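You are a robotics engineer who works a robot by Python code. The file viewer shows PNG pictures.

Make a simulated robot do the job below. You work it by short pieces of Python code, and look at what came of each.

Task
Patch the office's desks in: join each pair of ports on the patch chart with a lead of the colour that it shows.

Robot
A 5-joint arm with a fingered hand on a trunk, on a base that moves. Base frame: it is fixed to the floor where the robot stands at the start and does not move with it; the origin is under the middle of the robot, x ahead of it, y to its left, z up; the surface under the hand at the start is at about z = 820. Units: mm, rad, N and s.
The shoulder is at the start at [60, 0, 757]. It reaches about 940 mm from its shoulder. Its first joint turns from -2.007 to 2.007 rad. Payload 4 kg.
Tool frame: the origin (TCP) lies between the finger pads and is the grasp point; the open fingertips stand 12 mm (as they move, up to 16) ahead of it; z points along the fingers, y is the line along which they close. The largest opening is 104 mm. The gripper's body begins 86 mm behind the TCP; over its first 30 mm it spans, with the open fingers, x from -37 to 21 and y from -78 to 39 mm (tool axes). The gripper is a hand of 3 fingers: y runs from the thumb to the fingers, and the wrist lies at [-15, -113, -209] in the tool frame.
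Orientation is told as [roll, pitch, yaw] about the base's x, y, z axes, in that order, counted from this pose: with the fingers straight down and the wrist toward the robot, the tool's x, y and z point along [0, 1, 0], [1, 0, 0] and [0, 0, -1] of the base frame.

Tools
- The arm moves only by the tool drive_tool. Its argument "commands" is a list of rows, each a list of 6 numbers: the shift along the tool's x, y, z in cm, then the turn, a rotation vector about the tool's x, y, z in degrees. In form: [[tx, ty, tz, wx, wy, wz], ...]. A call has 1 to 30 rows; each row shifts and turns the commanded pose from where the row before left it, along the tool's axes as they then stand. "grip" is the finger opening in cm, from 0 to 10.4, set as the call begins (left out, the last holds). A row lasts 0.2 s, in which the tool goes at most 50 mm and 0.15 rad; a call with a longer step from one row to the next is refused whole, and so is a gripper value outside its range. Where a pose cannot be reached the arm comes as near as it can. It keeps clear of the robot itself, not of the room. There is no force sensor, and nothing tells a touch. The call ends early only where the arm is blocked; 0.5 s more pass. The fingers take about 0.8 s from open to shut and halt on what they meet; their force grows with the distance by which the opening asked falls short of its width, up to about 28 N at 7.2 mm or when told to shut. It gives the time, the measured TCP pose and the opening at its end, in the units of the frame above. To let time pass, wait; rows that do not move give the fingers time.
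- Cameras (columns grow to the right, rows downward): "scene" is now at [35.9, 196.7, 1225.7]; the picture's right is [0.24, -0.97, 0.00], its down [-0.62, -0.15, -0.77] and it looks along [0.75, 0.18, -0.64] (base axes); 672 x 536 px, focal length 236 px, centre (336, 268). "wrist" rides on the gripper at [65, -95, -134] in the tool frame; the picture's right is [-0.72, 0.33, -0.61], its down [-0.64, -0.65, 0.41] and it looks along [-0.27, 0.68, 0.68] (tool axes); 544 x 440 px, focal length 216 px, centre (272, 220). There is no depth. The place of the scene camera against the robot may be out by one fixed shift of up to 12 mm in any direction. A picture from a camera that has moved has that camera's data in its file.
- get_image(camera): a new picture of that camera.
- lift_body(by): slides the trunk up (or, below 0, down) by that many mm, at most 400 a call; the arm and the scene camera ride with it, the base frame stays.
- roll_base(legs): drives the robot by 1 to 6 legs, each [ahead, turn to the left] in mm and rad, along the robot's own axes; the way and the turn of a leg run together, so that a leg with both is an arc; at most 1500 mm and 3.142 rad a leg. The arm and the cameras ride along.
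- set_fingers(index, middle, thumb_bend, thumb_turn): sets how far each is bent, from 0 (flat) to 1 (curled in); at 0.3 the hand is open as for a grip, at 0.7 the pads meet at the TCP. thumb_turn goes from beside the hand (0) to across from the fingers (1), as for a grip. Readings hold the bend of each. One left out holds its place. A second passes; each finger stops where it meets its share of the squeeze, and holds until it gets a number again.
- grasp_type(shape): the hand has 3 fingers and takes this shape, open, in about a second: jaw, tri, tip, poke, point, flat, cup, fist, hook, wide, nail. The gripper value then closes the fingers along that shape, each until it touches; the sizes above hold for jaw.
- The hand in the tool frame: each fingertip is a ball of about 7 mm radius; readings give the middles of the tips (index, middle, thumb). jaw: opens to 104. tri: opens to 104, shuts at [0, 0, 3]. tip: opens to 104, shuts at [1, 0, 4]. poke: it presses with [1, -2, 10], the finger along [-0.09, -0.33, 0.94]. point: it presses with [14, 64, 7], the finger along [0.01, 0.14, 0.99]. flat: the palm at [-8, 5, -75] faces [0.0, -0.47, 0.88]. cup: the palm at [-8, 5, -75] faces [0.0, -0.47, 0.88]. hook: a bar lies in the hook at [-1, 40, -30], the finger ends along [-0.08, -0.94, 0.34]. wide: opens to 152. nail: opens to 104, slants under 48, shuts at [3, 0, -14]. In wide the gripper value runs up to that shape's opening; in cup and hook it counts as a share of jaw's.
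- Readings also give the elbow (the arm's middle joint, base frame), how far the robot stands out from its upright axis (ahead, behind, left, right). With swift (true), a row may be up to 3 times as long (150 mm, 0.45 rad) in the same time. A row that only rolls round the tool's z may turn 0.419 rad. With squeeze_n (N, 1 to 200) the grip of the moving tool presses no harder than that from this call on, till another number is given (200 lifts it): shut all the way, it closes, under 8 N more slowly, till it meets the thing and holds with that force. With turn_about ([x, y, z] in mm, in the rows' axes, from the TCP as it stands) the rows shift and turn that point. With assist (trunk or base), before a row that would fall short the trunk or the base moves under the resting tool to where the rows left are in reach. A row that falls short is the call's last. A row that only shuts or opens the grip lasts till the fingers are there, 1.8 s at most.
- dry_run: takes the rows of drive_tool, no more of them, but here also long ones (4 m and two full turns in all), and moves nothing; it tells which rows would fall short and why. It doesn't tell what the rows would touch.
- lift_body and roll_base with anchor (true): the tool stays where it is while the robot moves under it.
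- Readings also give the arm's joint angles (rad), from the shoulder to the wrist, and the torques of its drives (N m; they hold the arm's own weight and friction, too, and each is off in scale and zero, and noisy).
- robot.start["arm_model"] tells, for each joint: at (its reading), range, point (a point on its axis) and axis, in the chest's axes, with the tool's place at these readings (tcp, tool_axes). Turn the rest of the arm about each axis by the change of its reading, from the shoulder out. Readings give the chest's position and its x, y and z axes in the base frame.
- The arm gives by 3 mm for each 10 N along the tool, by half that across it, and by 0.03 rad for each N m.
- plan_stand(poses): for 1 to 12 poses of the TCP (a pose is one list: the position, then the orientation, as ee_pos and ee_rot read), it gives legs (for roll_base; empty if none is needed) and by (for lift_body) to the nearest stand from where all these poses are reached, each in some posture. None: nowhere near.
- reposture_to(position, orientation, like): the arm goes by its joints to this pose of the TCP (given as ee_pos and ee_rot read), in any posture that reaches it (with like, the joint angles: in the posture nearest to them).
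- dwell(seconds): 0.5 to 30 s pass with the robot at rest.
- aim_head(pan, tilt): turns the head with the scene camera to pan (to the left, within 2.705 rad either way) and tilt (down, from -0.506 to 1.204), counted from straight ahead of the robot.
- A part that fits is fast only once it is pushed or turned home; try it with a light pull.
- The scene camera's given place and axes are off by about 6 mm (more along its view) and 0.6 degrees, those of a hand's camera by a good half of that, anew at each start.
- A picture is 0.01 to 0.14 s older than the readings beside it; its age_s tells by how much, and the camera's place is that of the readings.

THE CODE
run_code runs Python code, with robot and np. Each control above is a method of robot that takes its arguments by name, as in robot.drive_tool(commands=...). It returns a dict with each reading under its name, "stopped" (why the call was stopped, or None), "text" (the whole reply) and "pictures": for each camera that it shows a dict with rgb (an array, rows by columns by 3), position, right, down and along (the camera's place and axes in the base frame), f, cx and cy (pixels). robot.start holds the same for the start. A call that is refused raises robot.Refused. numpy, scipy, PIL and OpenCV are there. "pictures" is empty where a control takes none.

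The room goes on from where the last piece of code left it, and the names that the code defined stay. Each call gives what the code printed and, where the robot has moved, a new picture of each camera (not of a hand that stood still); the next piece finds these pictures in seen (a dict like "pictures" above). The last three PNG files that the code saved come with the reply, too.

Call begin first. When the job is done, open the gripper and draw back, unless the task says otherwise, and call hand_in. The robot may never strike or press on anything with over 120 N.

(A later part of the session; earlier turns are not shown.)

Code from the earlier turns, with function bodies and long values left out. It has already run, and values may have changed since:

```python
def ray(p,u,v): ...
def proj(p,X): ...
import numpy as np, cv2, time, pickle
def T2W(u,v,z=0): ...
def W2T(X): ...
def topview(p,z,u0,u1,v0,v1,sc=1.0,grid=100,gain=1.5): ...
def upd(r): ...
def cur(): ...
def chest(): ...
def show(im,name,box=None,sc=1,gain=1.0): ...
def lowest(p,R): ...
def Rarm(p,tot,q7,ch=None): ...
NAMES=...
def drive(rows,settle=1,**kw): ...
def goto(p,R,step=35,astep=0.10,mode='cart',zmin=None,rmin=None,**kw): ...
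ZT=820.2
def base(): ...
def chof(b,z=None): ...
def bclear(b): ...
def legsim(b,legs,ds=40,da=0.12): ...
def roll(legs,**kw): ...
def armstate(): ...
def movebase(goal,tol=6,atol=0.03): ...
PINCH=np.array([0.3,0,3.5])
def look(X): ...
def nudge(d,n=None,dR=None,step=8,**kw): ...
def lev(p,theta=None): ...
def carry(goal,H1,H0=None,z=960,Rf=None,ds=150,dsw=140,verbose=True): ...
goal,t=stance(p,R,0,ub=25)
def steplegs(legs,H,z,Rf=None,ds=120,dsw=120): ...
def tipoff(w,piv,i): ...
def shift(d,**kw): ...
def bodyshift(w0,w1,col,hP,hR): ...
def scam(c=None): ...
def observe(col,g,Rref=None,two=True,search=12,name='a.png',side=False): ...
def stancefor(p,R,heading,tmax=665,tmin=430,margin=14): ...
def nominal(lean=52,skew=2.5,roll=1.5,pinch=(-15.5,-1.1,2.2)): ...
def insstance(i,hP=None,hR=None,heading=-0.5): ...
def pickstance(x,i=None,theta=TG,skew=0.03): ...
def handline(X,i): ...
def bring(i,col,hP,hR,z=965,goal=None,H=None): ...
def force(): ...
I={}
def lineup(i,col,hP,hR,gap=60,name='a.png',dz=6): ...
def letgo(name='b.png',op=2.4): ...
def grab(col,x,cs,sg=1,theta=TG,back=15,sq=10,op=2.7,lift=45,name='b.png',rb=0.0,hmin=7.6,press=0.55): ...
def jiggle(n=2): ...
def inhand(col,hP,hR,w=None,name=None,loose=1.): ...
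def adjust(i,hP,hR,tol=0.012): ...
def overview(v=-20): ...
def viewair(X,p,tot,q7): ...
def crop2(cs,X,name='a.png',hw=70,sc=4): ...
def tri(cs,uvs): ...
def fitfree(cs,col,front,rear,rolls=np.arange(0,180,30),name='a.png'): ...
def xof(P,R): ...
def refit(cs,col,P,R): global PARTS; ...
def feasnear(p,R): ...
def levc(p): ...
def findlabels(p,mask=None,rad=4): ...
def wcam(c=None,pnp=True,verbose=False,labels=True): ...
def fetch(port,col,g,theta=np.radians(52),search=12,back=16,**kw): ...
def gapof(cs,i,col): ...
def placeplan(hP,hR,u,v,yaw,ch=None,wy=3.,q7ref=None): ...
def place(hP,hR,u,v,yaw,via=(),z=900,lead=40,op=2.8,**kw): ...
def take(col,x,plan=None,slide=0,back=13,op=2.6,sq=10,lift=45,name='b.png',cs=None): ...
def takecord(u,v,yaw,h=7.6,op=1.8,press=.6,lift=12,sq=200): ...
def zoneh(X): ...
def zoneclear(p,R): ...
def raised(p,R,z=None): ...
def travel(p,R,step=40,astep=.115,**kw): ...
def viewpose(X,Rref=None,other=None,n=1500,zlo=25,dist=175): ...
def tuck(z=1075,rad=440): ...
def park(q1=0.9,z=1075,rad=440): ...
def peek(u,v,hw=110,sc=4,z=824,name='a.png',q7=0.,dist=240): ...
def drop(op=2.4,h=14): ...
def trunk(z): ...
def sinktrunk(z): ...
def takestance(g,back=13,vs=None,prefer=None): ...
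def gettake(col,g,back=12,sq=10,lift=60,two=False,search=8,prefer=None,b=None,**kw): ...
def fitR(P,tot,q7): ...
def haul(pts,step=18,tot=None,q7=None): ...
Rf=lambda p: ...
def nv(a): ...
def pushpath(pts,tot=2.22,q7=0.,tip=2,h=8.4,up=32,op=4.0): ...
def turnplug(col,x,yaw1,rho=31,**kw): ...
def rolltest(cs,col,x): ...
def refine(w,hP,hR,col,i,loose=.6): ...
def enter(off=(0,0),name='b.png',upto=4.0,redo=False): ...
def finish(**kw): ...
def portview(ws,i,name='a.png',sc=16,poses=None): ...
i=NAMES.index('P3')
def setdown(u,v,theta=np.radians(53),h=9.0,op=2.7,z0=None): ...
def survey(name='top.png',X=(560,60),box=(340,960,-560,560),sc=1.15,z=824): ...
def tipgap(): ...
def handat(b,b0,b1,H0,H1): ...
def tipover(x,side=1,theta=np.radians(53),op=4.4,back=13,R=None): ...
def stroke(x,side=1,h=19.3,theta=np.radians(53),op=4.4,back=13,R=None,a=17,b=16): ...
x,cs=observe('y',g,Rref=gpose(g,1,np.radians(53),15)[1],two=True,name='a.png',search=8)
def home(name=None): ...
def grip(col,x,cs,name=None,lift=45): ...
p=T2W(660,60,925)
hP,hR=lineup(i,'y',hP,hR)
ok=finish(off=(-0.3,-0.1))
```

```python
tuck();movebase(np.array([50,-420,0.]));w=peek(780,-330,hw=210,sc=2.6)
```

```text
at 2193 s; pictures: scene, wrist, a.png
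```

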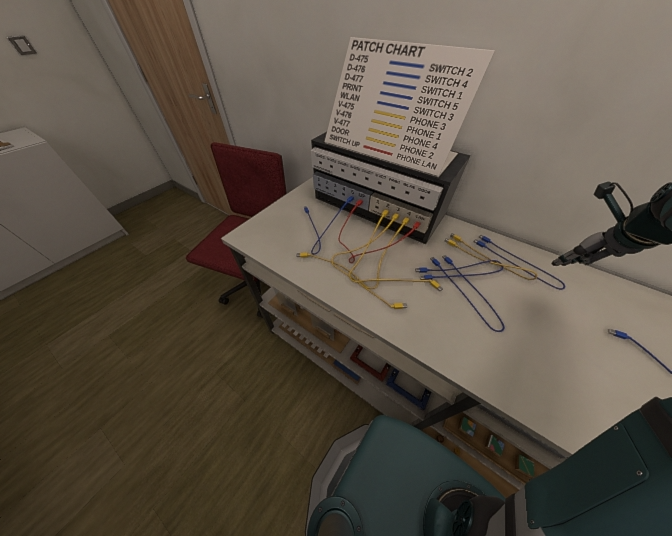

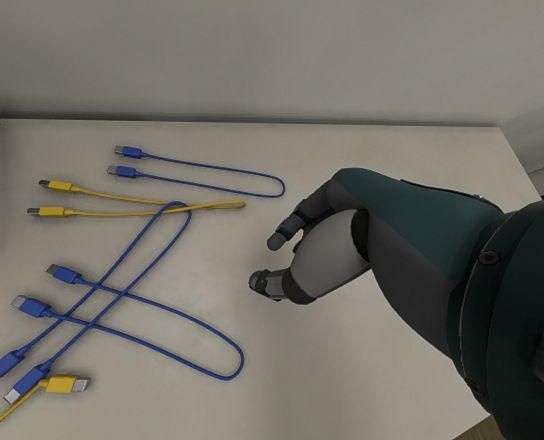

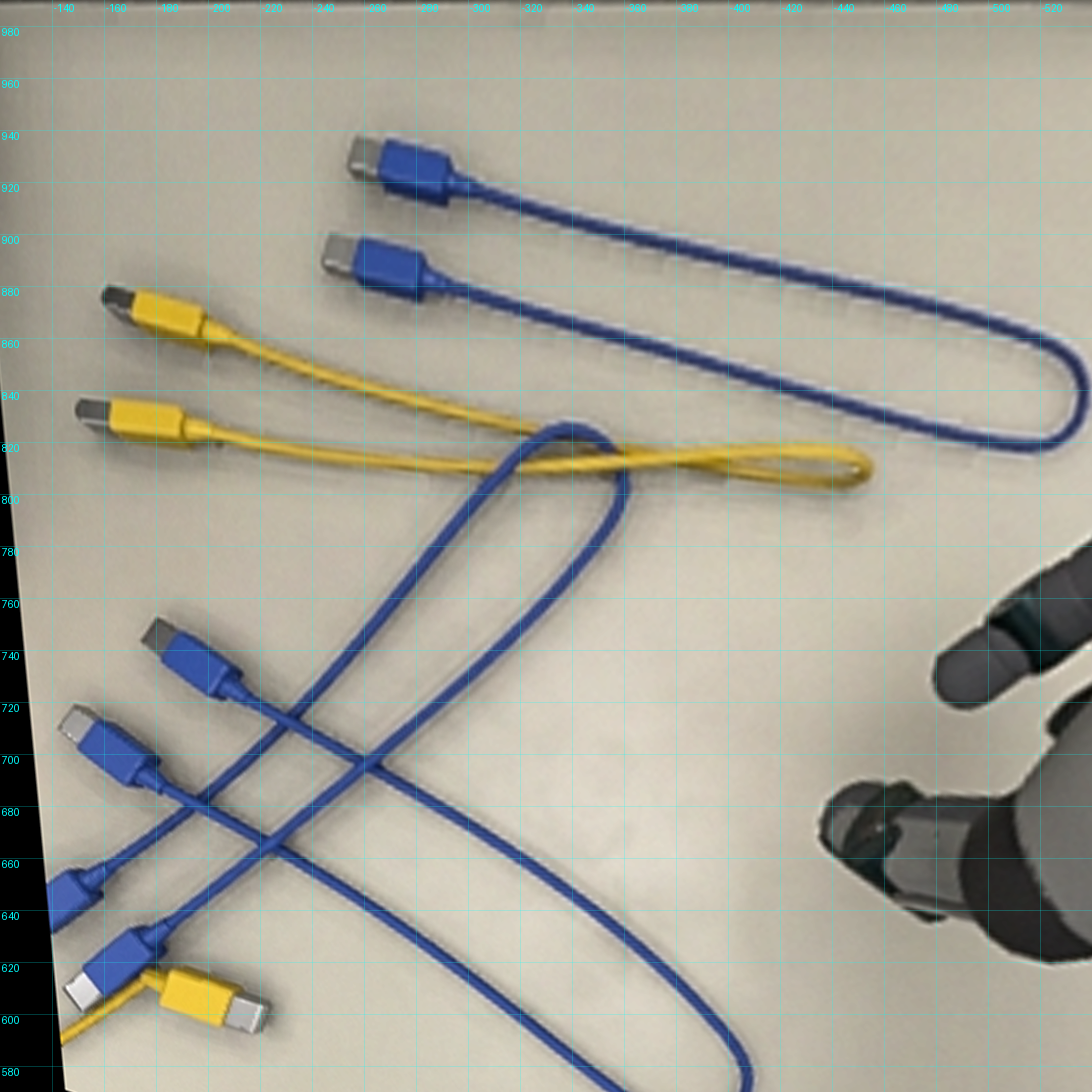

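```python
p=T2W(800,-440,915);R=Rarm(p,2.35,0);travel(p,R);w2=wcam();crop2([w,w2],T2W(810,-430,845),'a.png',hw=50,sc=6)
```

```text
at 2196 s; pictures: scene, wrist, a.png
```

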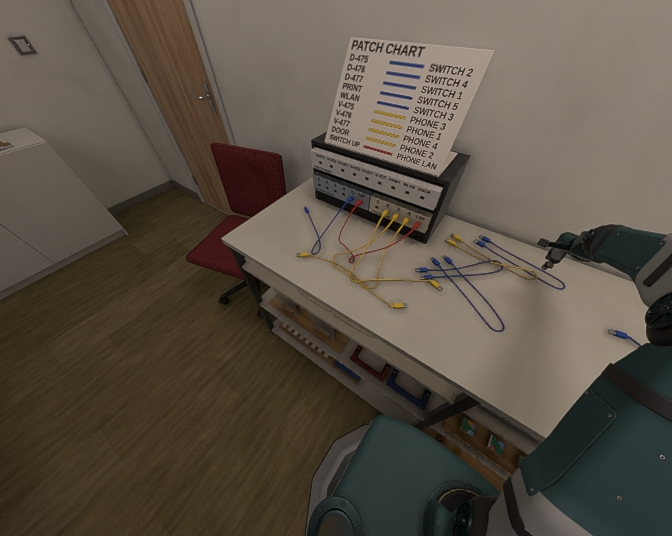

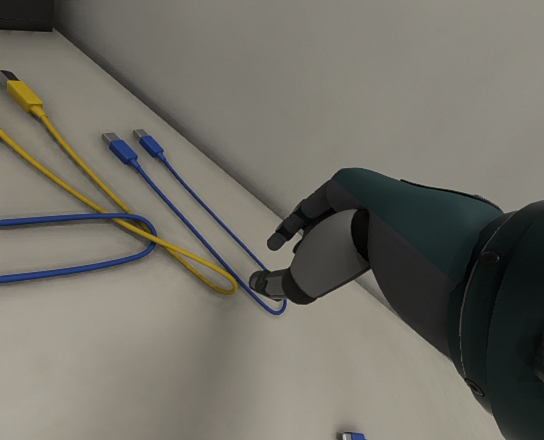

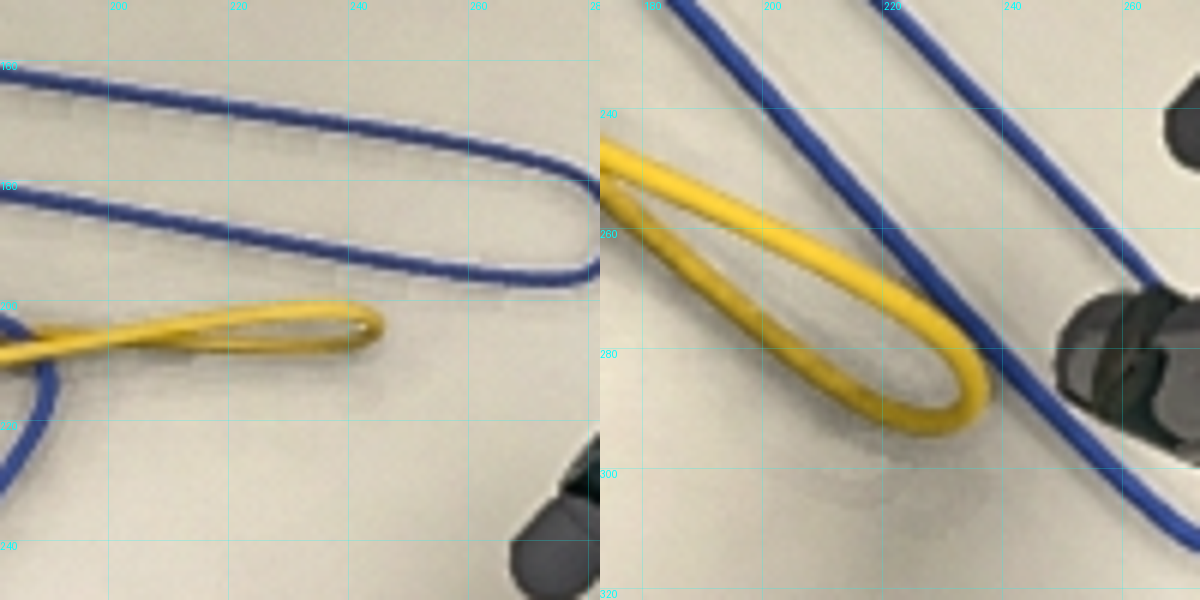

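```python
def curve3(cA,uvA,cB,polyB):
    "3D points of the pixels uvA that lie on the polyline polyB in the other view"
    P=np.vstack([np.linspace(a,b,40) for a,b in zip(polyB[:-1],polyB[1:])]);out=[]
    for uv in uvA:
        o,d=ray(cA,*uv);d=d/np.linalg.norm(d);X=o+np.arange(60,700,.5)[:,None]*d;X=X[X[:,2]>ZT-3];q=proj(cB,X);D=np.linalg.norm(q[:,None]-P[None],axis=2).min(1);k=D.argmin();out.append(np.r_[W2T(X[k]),D[k]])
    return np.array(out)
up=curve3(w2,[(190,253.5),(205,261),(220,269.5),(229,276)],w,np.array([(190,208),(210,204.5),(225,202.3),(238,201.5),(243,203)]));print(up)
lo=curve3(w2,[(195,273),(210,284.5),(225,292)],w,np.array([(205,206.5),(220,208),(238,207.7),(243,206)]));print(lo)
```

```text
[[ 805.659 -390.64   847.539    0.034]
 [ 804.709 -405.934  852.112    0.037]
 [ 803.496 -422.195  855.731    0.086]
 [ 803.259 -433.713  855.233    0.032]]
[[ 808.84  -410.58   817.318    0.398]
 [ 806.651 -431.416  817.299    0.492]
 [ 808.401 -451.237  817.449    0.249]]
at 2196 s; pictures: none, as the robot has not moved
```

```python
pc=T2W(804,-420,843);R=lev(pc,0.0);p=pc-R@PINCH;print(armstate(),W2T(R[:,0]))
drive([[0]*6],grip=2.8,squeeze_n=200);travel(p+[0,0,35],R);w=wcam();nudge(p-w['tp'],step=8);drive([[0]*6]*3,grip=0,squeeze_n=12);ws=[wcam()];print(tipgap())
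haul([(795,-480,850)],step=10);ws.append(wcam());haul([(775,-600,855)],step=12);ws.append(wcam());look(T2W(780,-400,830))
show(np.hstack([w['rgb'][60:380,:380] for w in ws]),'a.png',sc=1.3,gain=1.4)
```

```text
(np.float64(2.346), np.float64(-0.003)) [0.027 1.    0.   ]
8.6
at 2208 s; pictures: scene, wrist, a.png
```

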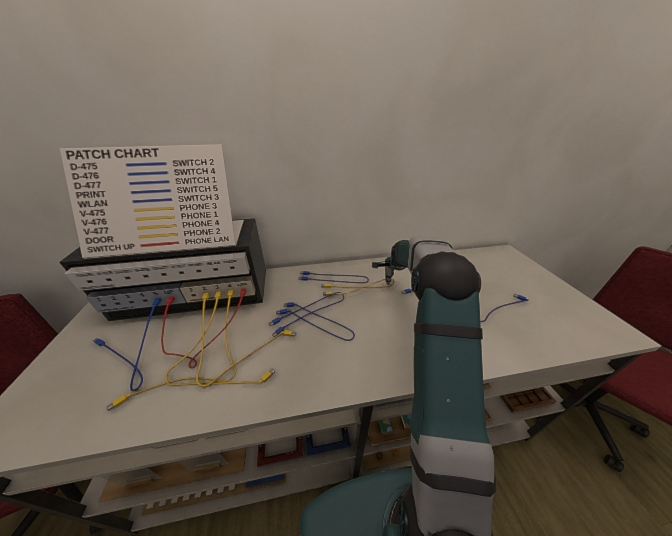

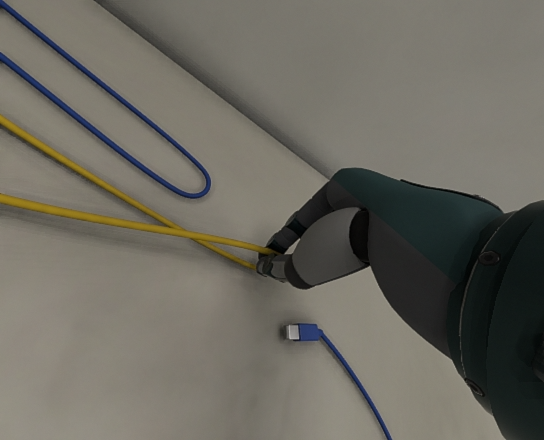

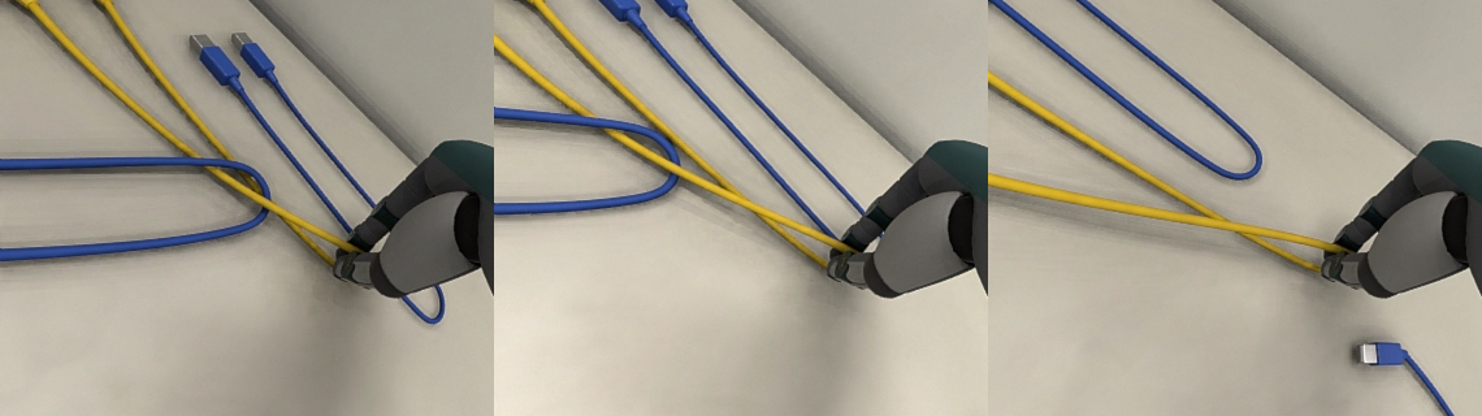

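```python
haul([(775,-660,885),(770,-740,900)],step=9);look(T2W(780,-420,830));c=scam();topview(c,824,540,980,-800,-100,1.8,50,1.45).save('a.png')
```

```text
at 2213 s; pictures: scene, wrist, a.png
```

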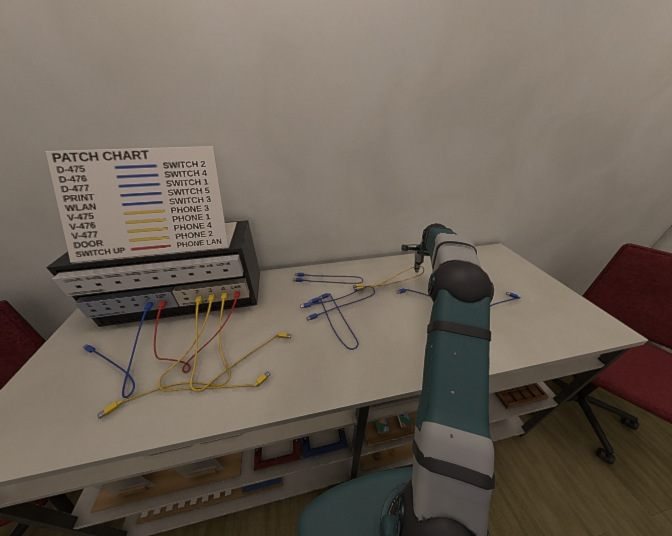

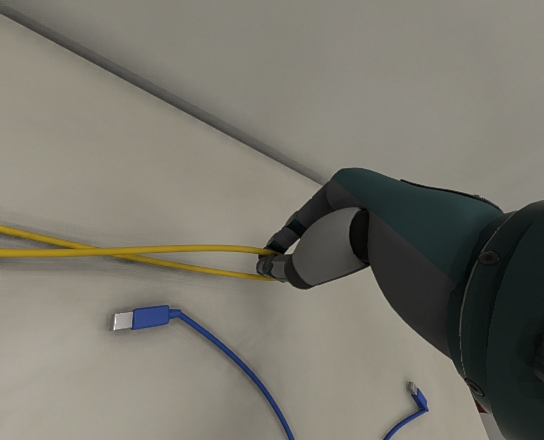

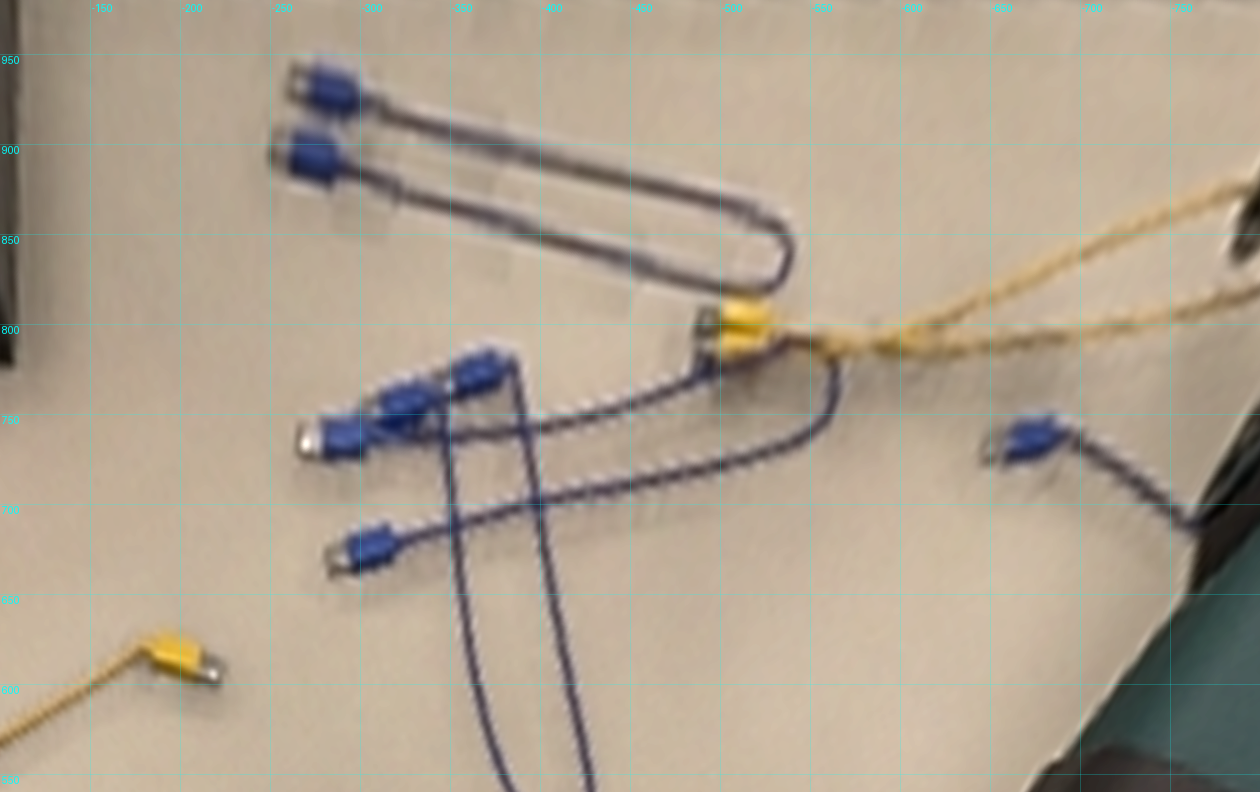

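```python
haul([(775,-690,990),(775,-620,1070)],step=12);ws=[wcam()];trunk(1025);ws.append(wcam());trunk(1085);ws.append(wcam())
show(np.hstack([w['rgb'][120:440,:330] for w in ws]),'a.png',sc=1.7,gain=1.4);c=scam();crop2([c],T2W(780,-520,880),'b.png',hw=50,sc=6)
```

```text
at 2222 s; pictures: scene, wrist, a.png, b.png
```

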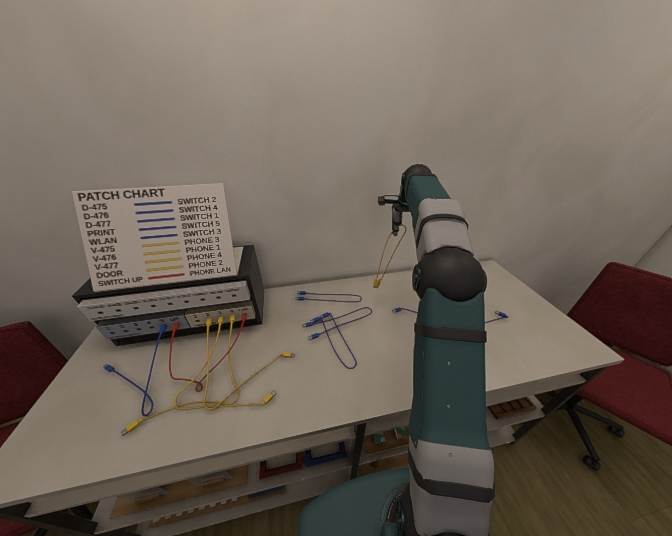

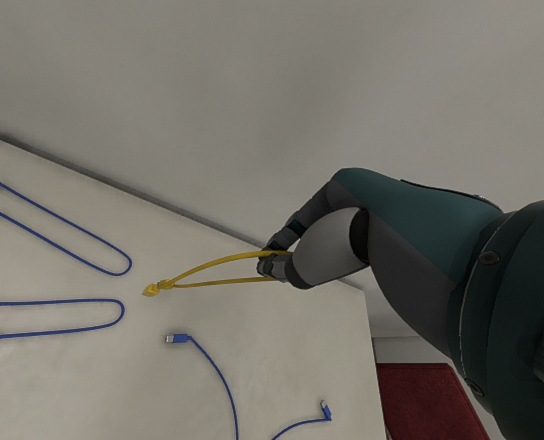

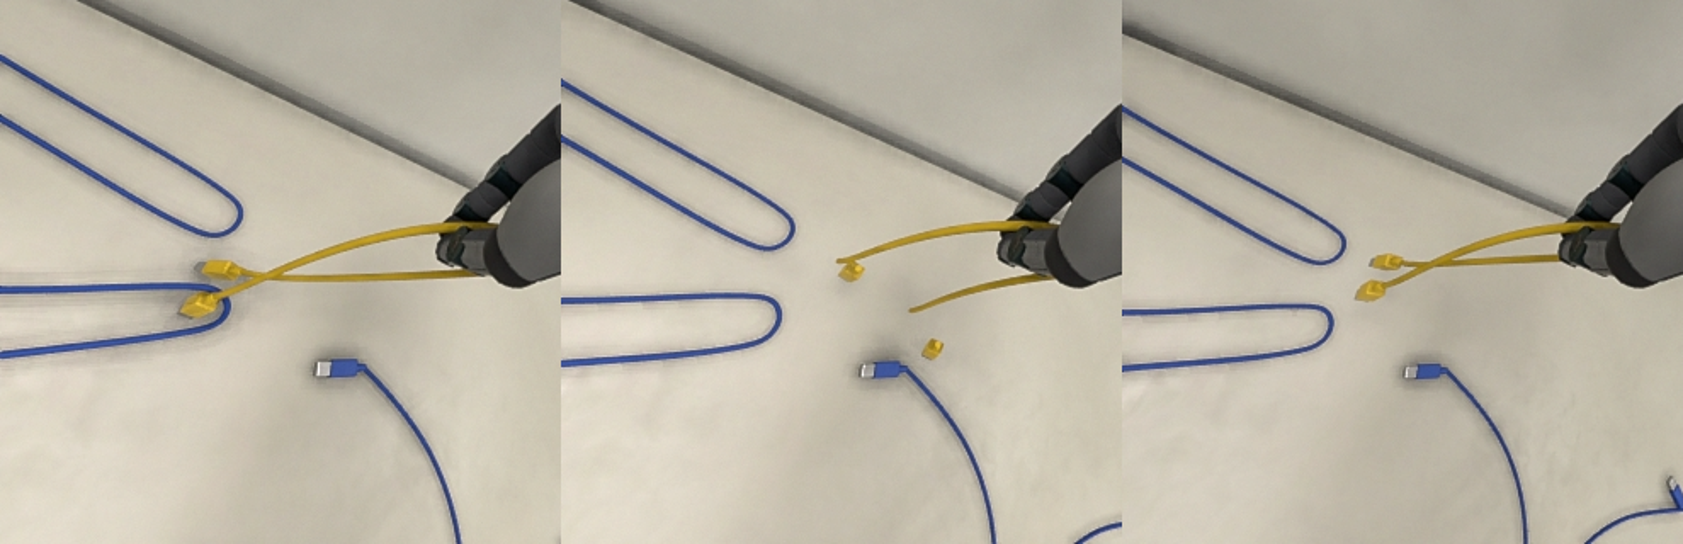

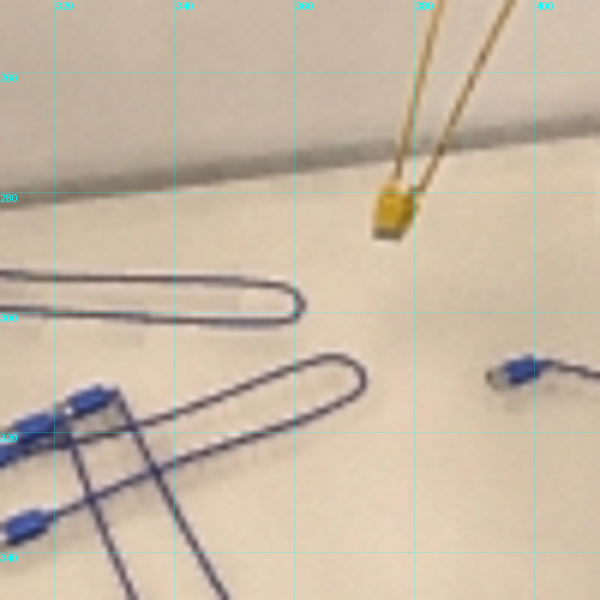

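```python
haul([(600,-590,1180)],step=14);trunk(1040);upd(robot.dwell(seconds=2))
haul([(595,-595,1085),(555,-635,1040),(490,-700,950),(440,-750,880),(420,-770,862)],step=12,tot=2.6);print(lowest(*cur()))
drive([[0]*6]*3,grip=3.2,squeeze_n=200);nudge([0,0,60],step=10);tuck();trunk(975);w=peek(550,-610,hw=190,sc=2.4)
```

```text
(np.float64(849.0259181961479), 0)
at 2250 s; pictures: scene, wrist, a.png
```

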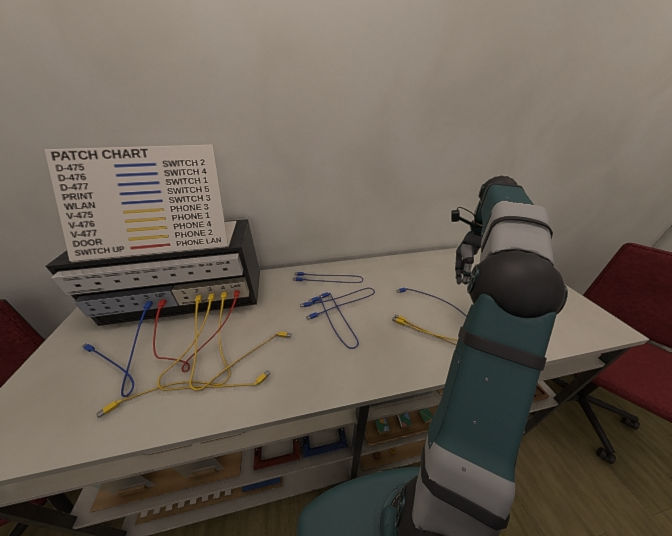

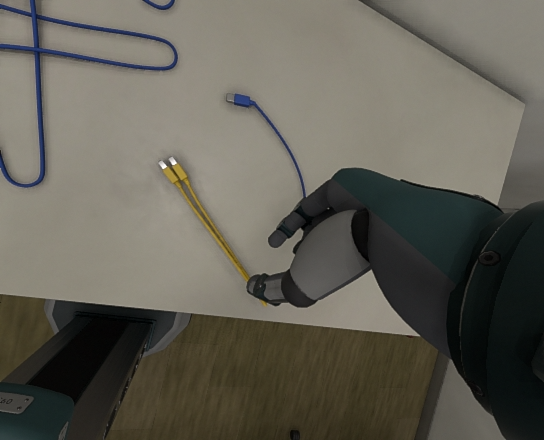

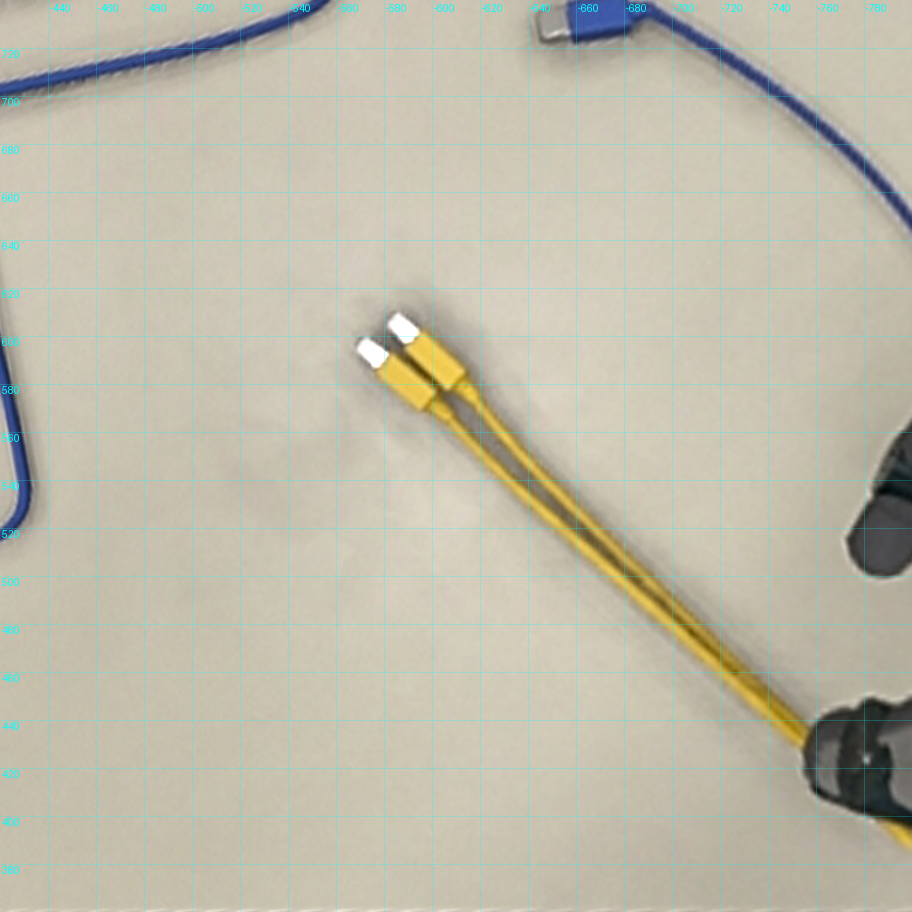

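```python
tuck();movebase(np.array([-80,-600,-0.3]));w=stroke(np.array([425,-762,np.radians(45)]),side=1,h=31,back=0,a=22,b=42,theta=np.radians(40));w=peek(520,-660,hw=170,sc=2.4)
```

```text
Traceback (most recent call last):
  File "code158", line 1, in <module>
    tuck();movebase(np.array([-80,-600,-0.3]));w=stroke(np.array([425,-762,np.radians(45)]),side=1,h=31,back=0,a=22,b=42,theta=np.radians(40));w=peek(520,-660,hw=170,sc=2.4)
                                                 ~~~~~~^^^^^^^^^^^^^^^^^^^^^^^^^^^^^^^^^^^^^^^^^^^^^^^^^^^^^^^^^^^^^^^^^^^^^^^^^^^^^^^^^^^^^^^
  File "code146", line 6, in stroke
    nudge(T2W(*((a+b)*m),0),step=3);w2=wcam();nudge([0,0,25],step=10);w3=wcam()
    ~~~~~^^^^^^^^^^^^^^^^^^^^^^^^^^
  File "code26", line 5, in nudge
    rows,poses=path(p+np.asarray(d,float),R1,step=step,astep=0.05,start=(p,R))
               ~~~~^^^^^^^^^^^^^^^^^^^^^^^^^^^^^^^^^^^^^^^^^^^^^^^^^^^^^^^^^^^
ValueError: target out of reach [-0.001  0.046  2.683 -0.504  0.984]
at 2267 s; pictures: scene, wrist
```

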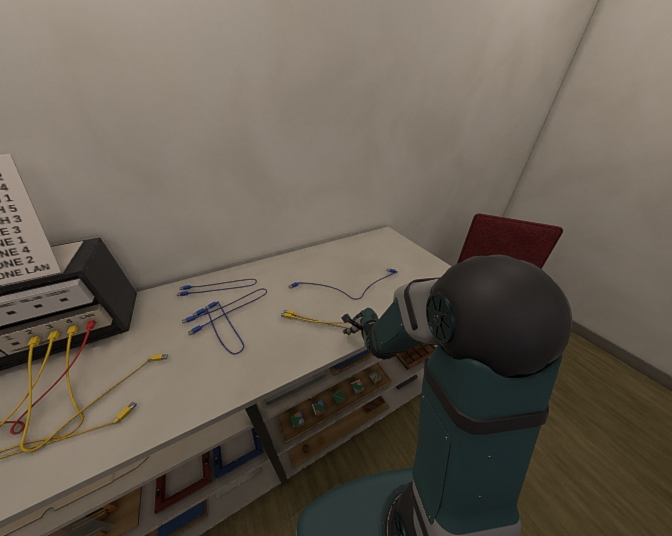

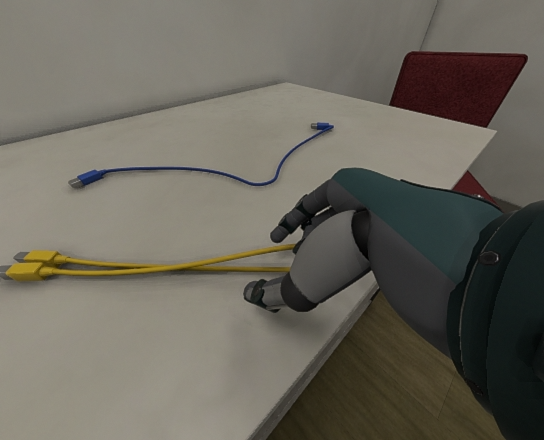

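```python
roll([(-40,0)]);nudge([0,0,-12],step=5);roll([(-22,0)]);w1=wcam();nudge([0,0,45],step=10);w=peek(520,-660,hw=170,sc=2.4)
```

```text
at 2275 s; pictures: scene, wrist, a.png
```

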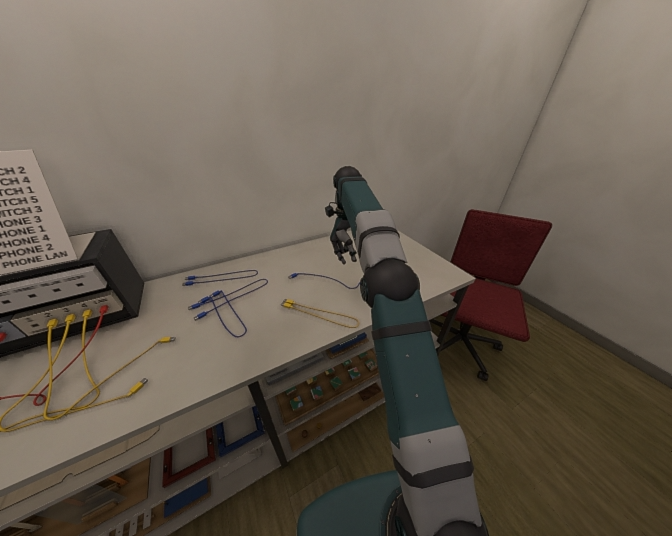

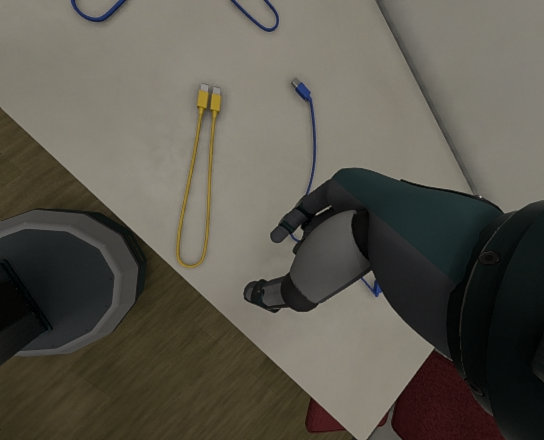

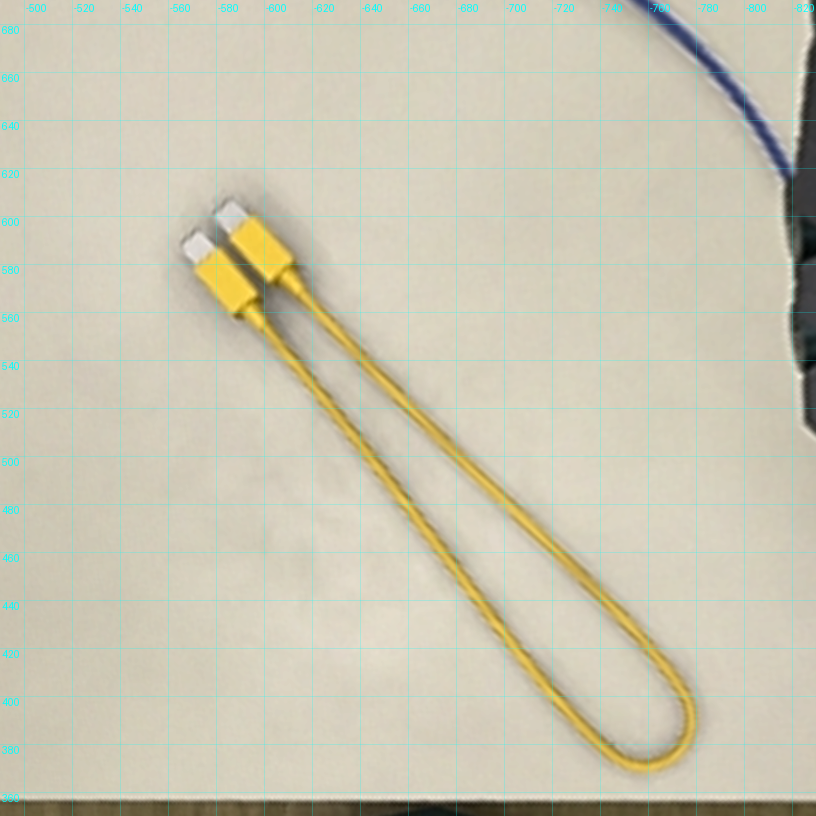

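```python
pushpath([(495,-669),(520,-668),(545,-668),(560,-672)],h=9.3);w=peek(560,-620,hw=100,sc=3)
```

```text
tip at [ 493.44  -667.232  829.251] wrist 0.25
at 2287 s; pictures: scene, wrist, a.png
```

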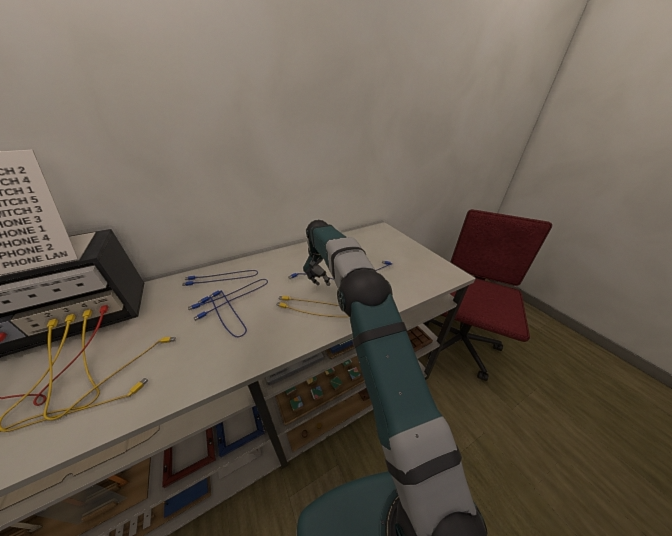

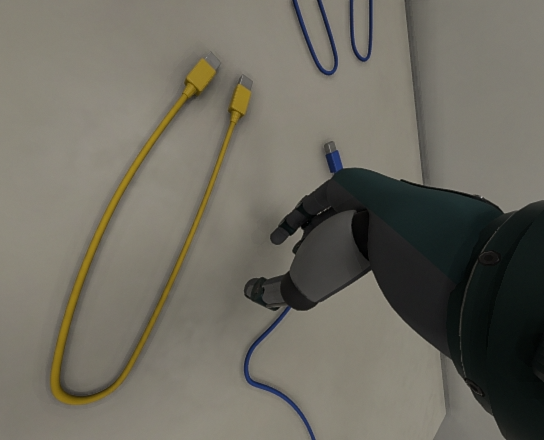

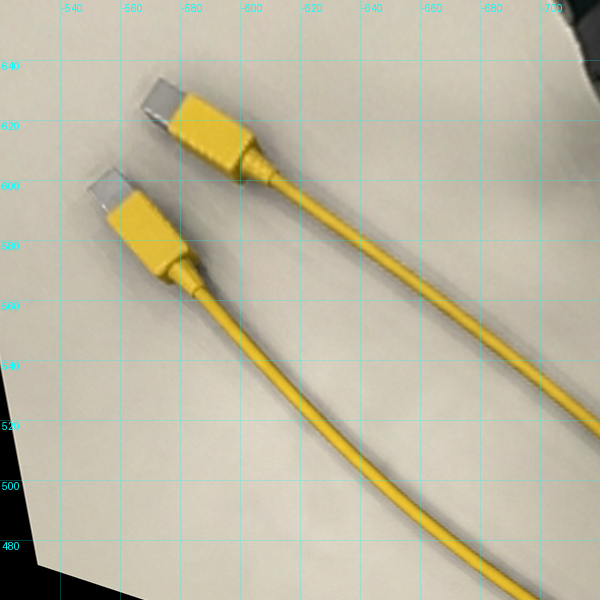

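```python
x,cs=fetch('P1','y',[591,-561,np.radians(41)],search=4)
hP,hR=grip('y',x,cs)
def hoist(z=1410,zt=1275,X=None):
    X=W2T(cur()[0]) if X is None else X;p=T2W(X[0],X[1],z-zt+chest()[0][2]);goto(p,levc(p),step=20,rmin=15);trunk(zt)
hoist(X=(560,-600));upd(robot.dwell(seconds=1));hP,hR,w=inhand('y',hP,hR,name='b.png');print(tipgap(),base())
```

```text
stand [ -65.    -536.193   -1.5  ]
goto off by [-4.583  1.621 -1.6  ] 0.006
plug [ 590.7 -564.2] yaw 40.3 lift -1.1 pitch 0.6 roll -0.3 rms 0.08
skew 1.3 q [-1.489  0.602  2.024 -0.566  1.148]
before closing: pinch [-13.87  -0.65   2.68] skew 1.5 roll 0.1 lean 52.9 wrist 1.39
opening 11.9 [[-0.2, 12.9, 3.7], [1.1, -12.6, 3.1]]
in hand: pinch [-14.23   0.72   2.83] skew 1.1 roll 1.9 lean 51.6 rms 19 | prior pinch [-13.87   0.7    2.68] skew 1.3 roll 0.1 lean 52.9
in hand: pinch [-14.73   1.44   2.76] skew 2.3 roll 0.4 lean 51.7 rms 17 | prior pinch [-13.86   1.35   2.68] skew 1.3 roll 0.1 lean 52.9
26.0 [ -65.646 -536.183   -1.519]
at 2327 s; pictures: scene, wrist, a.png, b.png
```

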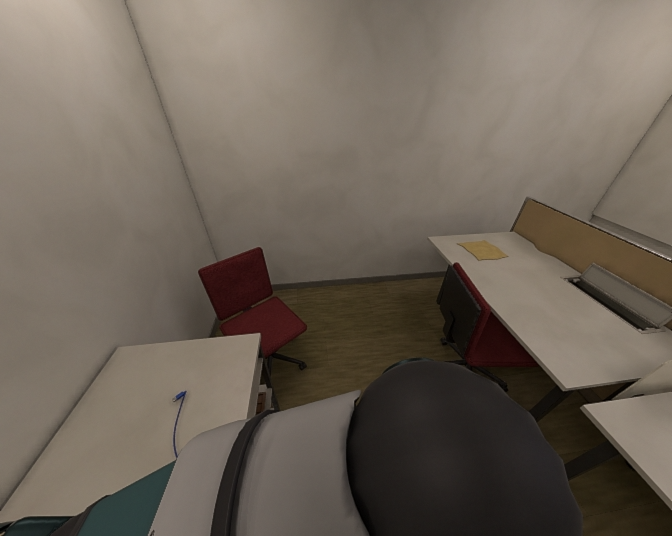

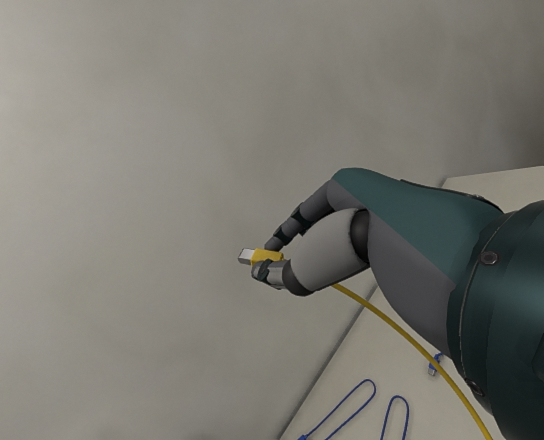

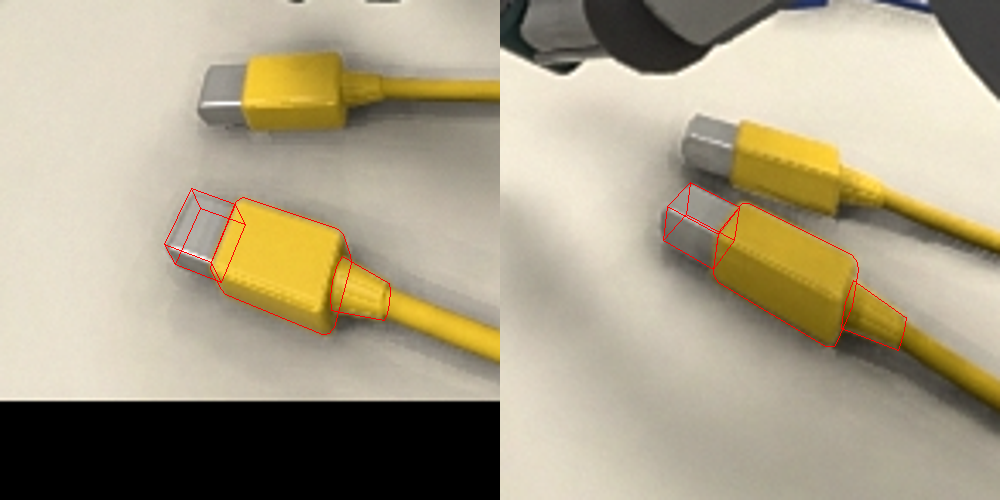

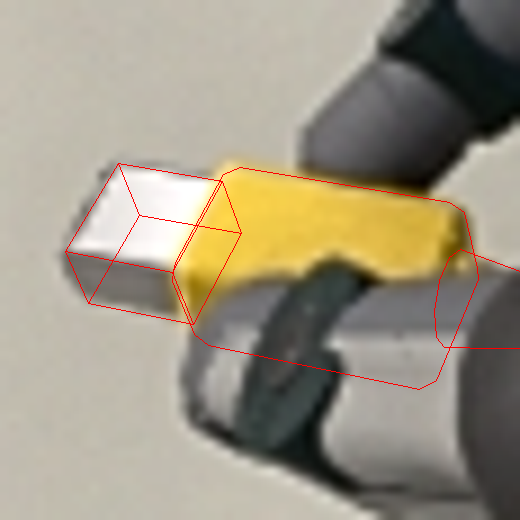

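```python
i=NAMES.index('P1');goal=insstance(i,*nominal(50,0));carry(goal,(520,300),(560,-600),z=1410,Rf=levc,ds=260,dsw=200);print(base(),goal)
p=T2W(520,300,1410);goto(p,levc(p),step=14);upd(robot.dwell(seconds=3));look(T2W(480,300,950));c=scam();crop2([c],T2W(490,300,900),'a.png',hw=90,sc=4);print(tipgap())
```

```text
legs [[0.0, -0.11], [-1246.76, 0.0], [0.0, 1.13], [50.0, 0.0]]
Traceback (most recent call last):
  File "code162", line 1, in <module>
    i=NAMES.index('P1');goal=insstance(i,*nominal(50,0));carry(goal,(520,300),(560,-600),z=1410,Rf=levc,ds=260,dsw=200);print(base(),goal)
                                                         ~~~~~^^^^^^^^^^^^^^^^^^^^^^^^^^^^^^^^^^^^^^^^^^^^^^^^^^^^^^^^^
RuntimeError: base too near
at 2349 s; pictures: scene, wrist
```

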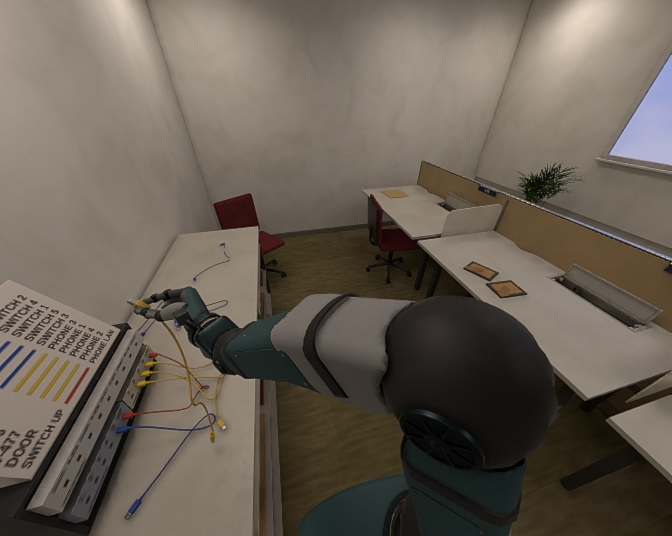

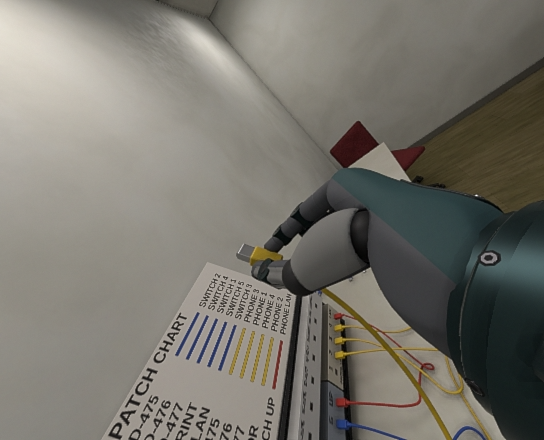

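```python
_carry=carry
def carry(goal,H1,H0=None,**kw):
    for k in range(3):
        try: return _carry(goal,H1,H0,**kw)
        except RuntimeError as e:
            if 'too near' not in str(e): raise
            H0=None;print('replanning at',base(),bclear(base()))
    raise RuntimeError('base too near')
print(base(),bclear(base()));carry(goal,(520,300),z=1410,Rf=levc,ds=260,dsw=200);print(base(),goal)
p=T2W(520,300,1410);goto(p,levc(p),step=14);upd(robot.dwell(seconds=3));look(T2W(480,300,950));c=scam();crop2([c],T2W(490,300,900),'a.png',hw=90,sc=4);print(tipgap())
```

```text
[ 20.487 715.197  -1.643] 8.480414614001461
Traceback (most recent call last):
  File "code163", line 9, in <module>
    print(base(),bclear(base()));carry(goal,(520,300),z=1410,Rf=levc,ds=260,dsw=200);print(base(),goal)
                                 ~~~~~^^^^^^^^^^^^^^^^^^^^^^^^^^^^^^^^^^^^^^^^^^^^^^
  File "code163", line 4, in carry
    try: return _carry(goal,H1,H0,**kw)
                ~~~~~~^^^^^^^^^^^^^^^^^
ValueError: no base plan
at 2349 s; pictures: none, as the robot has not moved
```

```python
steplegs([(0,-.2),(150,0),(0,.28)],(520,300),1410,Rf=levc,ds=200,dsw=200);print(base(),bclear(base()))
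carry(goal,(520,300),z=1410,Rf=levc,ds=260,dsw=200);print(base(),goal)
p=T2W(520,300,1410);goto(p,levc(p),step=14);upd(robot.dwell(seconds=3));look(T2W(480,300,950));c=scam();crop2([c],T2W(490,300,900),'a.png',hw=90,sc=4);print(tipgap())
```

```text
Traceback (most recent call last):
  File "code164", line 1, in <module>
    steplegs([(0,-.2),(150,0),(0,.28)],(520,300),1410,Rf=levc,ds=200,dsw=200);print(base(),bclear(base()))
    ~~~~~~~~^^^^^^^^^^^^^^^^^^^^^^^^^^^^^^^^^^^^^^^^^^^^^^^^^^^^^^^^^^^^^^^^^
ValueError: too low (np.float64(1347.2545532311965), 10)
at 2349 s; pictures: none, as the robot has not moved
```

```python
def steplegs(legs,H,z,Rf=None,ds=120,dsw=120):
    Rf=Rf or lev
    for d,a in legs:
        b=base();rad=np.linalg.norm(np.array(H)-b[:2]);n=int(max(abs(d)/ds,abs(a)*rad/dsw))+1
        for i in range(n):
            b=base();bm=legsim(b,[(d/n/2,a/n/2)])[-1]
            cm,Cm=chof(bm);c,C=chof(b);p=c+C@Cm.T@(T2W(H[0],H[1],z)-cm)
            if np.linalg.norm(p-cur()[0])>15: goto(p,Rf(p),zmin=min(z,cur()[0][2])-90,rmin=15,step=40,settle=0)
            if bclear(legsim(b,[(d/n,a/n)])[-1])<min(3,bclear(b)-6): raise RuntimeError('base too near')
            roll([(d/n,a/n)])
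print([round(bclear(b)) for b in legsim(base(),[(0,-.2),(150,0),(0,.28)])])
steplegs([(0,-.2),(150,0),(0,.28)],(520,300),1410,Rf=levc,ds=200,dsw=200);print(base(),bclear(base()))
carry(goal,(520,300),z=1410,Rf=levc,ds=260,dsw=200);print(base(),goal)
p=T2W(520,300,1410);goto(p,levc(p),step=14);upd(robot.dwell(seconds=3));look(T2W(480,300,950));c=scam();crop2([c],T2W(490,300,900),'a.png',hw=90,sc=4);print(tipgap())
```

```text
[8, 8, 11, 26, 42, 48, 50, 59, 61, 59]
[-17.796 573.157  -1.565] 57.21990022737333
legs [[0.0, 0.14], [-165.53, 0.0], [0.0, 0.93], [110.0, 0.0]]
[ 56.766 686.737  -0.495] [ 55.    684.241  -0.5  ]
26.299999999999997
at 2387 s; pictures: scene, wrist, a.png
```

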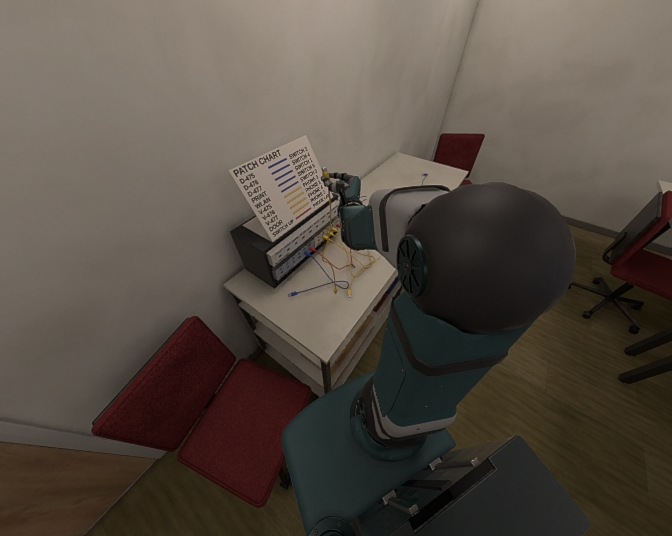

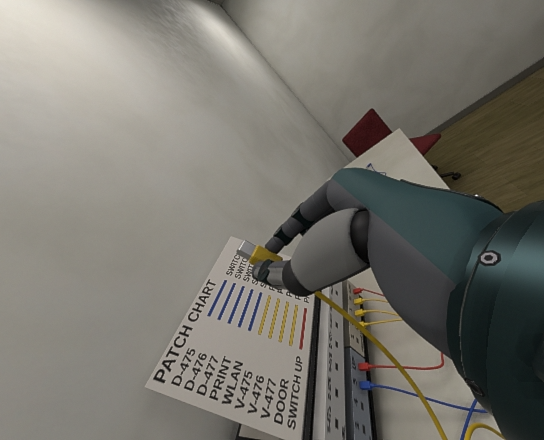

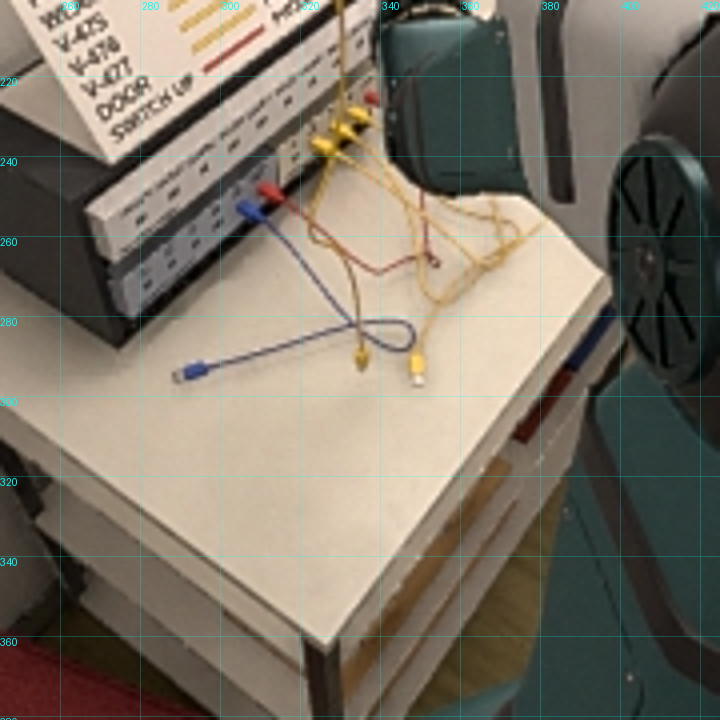

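```python
def hand(u,v,z=None,step=14,th=None):
    p=T2W(u,v,cur()[0][2] if z is None else z);goto(p,levc(p) if th is None else lev(p,np.radians(th)),step=step,rmin=15)
hand(530,345);trunk(1175);hand(535,290);trunk(1110);hand(545,210);trunk(1035);hand(565,150);trunk(975);hand(620,130,1010,th=75);hand(660,135,950,th=58)
hP,hR,w=inhand('y',hP,hR);hP,hR=lineup(i,'y',hP,hR)
```

```text
in hand: pinch [-14.77   1.5    2.51] skew 0.4 roll -2.0 lean 27.6 rms 25 | prior pinch [-13.86   1.5    2.68] skew 1.3 roll 0.1 lean 52.9
in hand: pinch [-14.38   1.74   2.92] skew 2.1 roll -0.1 lean 26.3 rms 20 | prior pinch [-13.86   1.5    2.68] skew 1.3 roll 0.1 lean 52.9
in hand: pinch [-14.36   1.71   2.9 ] skew 1.9 roll -0.4 lean 26.1 rms 21 | prior pinch [-13.86   1.5    2.68] skew 1.3 roll 0.1 lean 52.9
stand err -0.154 [0.287 1.105 0.553 0.732 0.85 ] True
at 2406 s; pictures: scene, wrist, a.png
```

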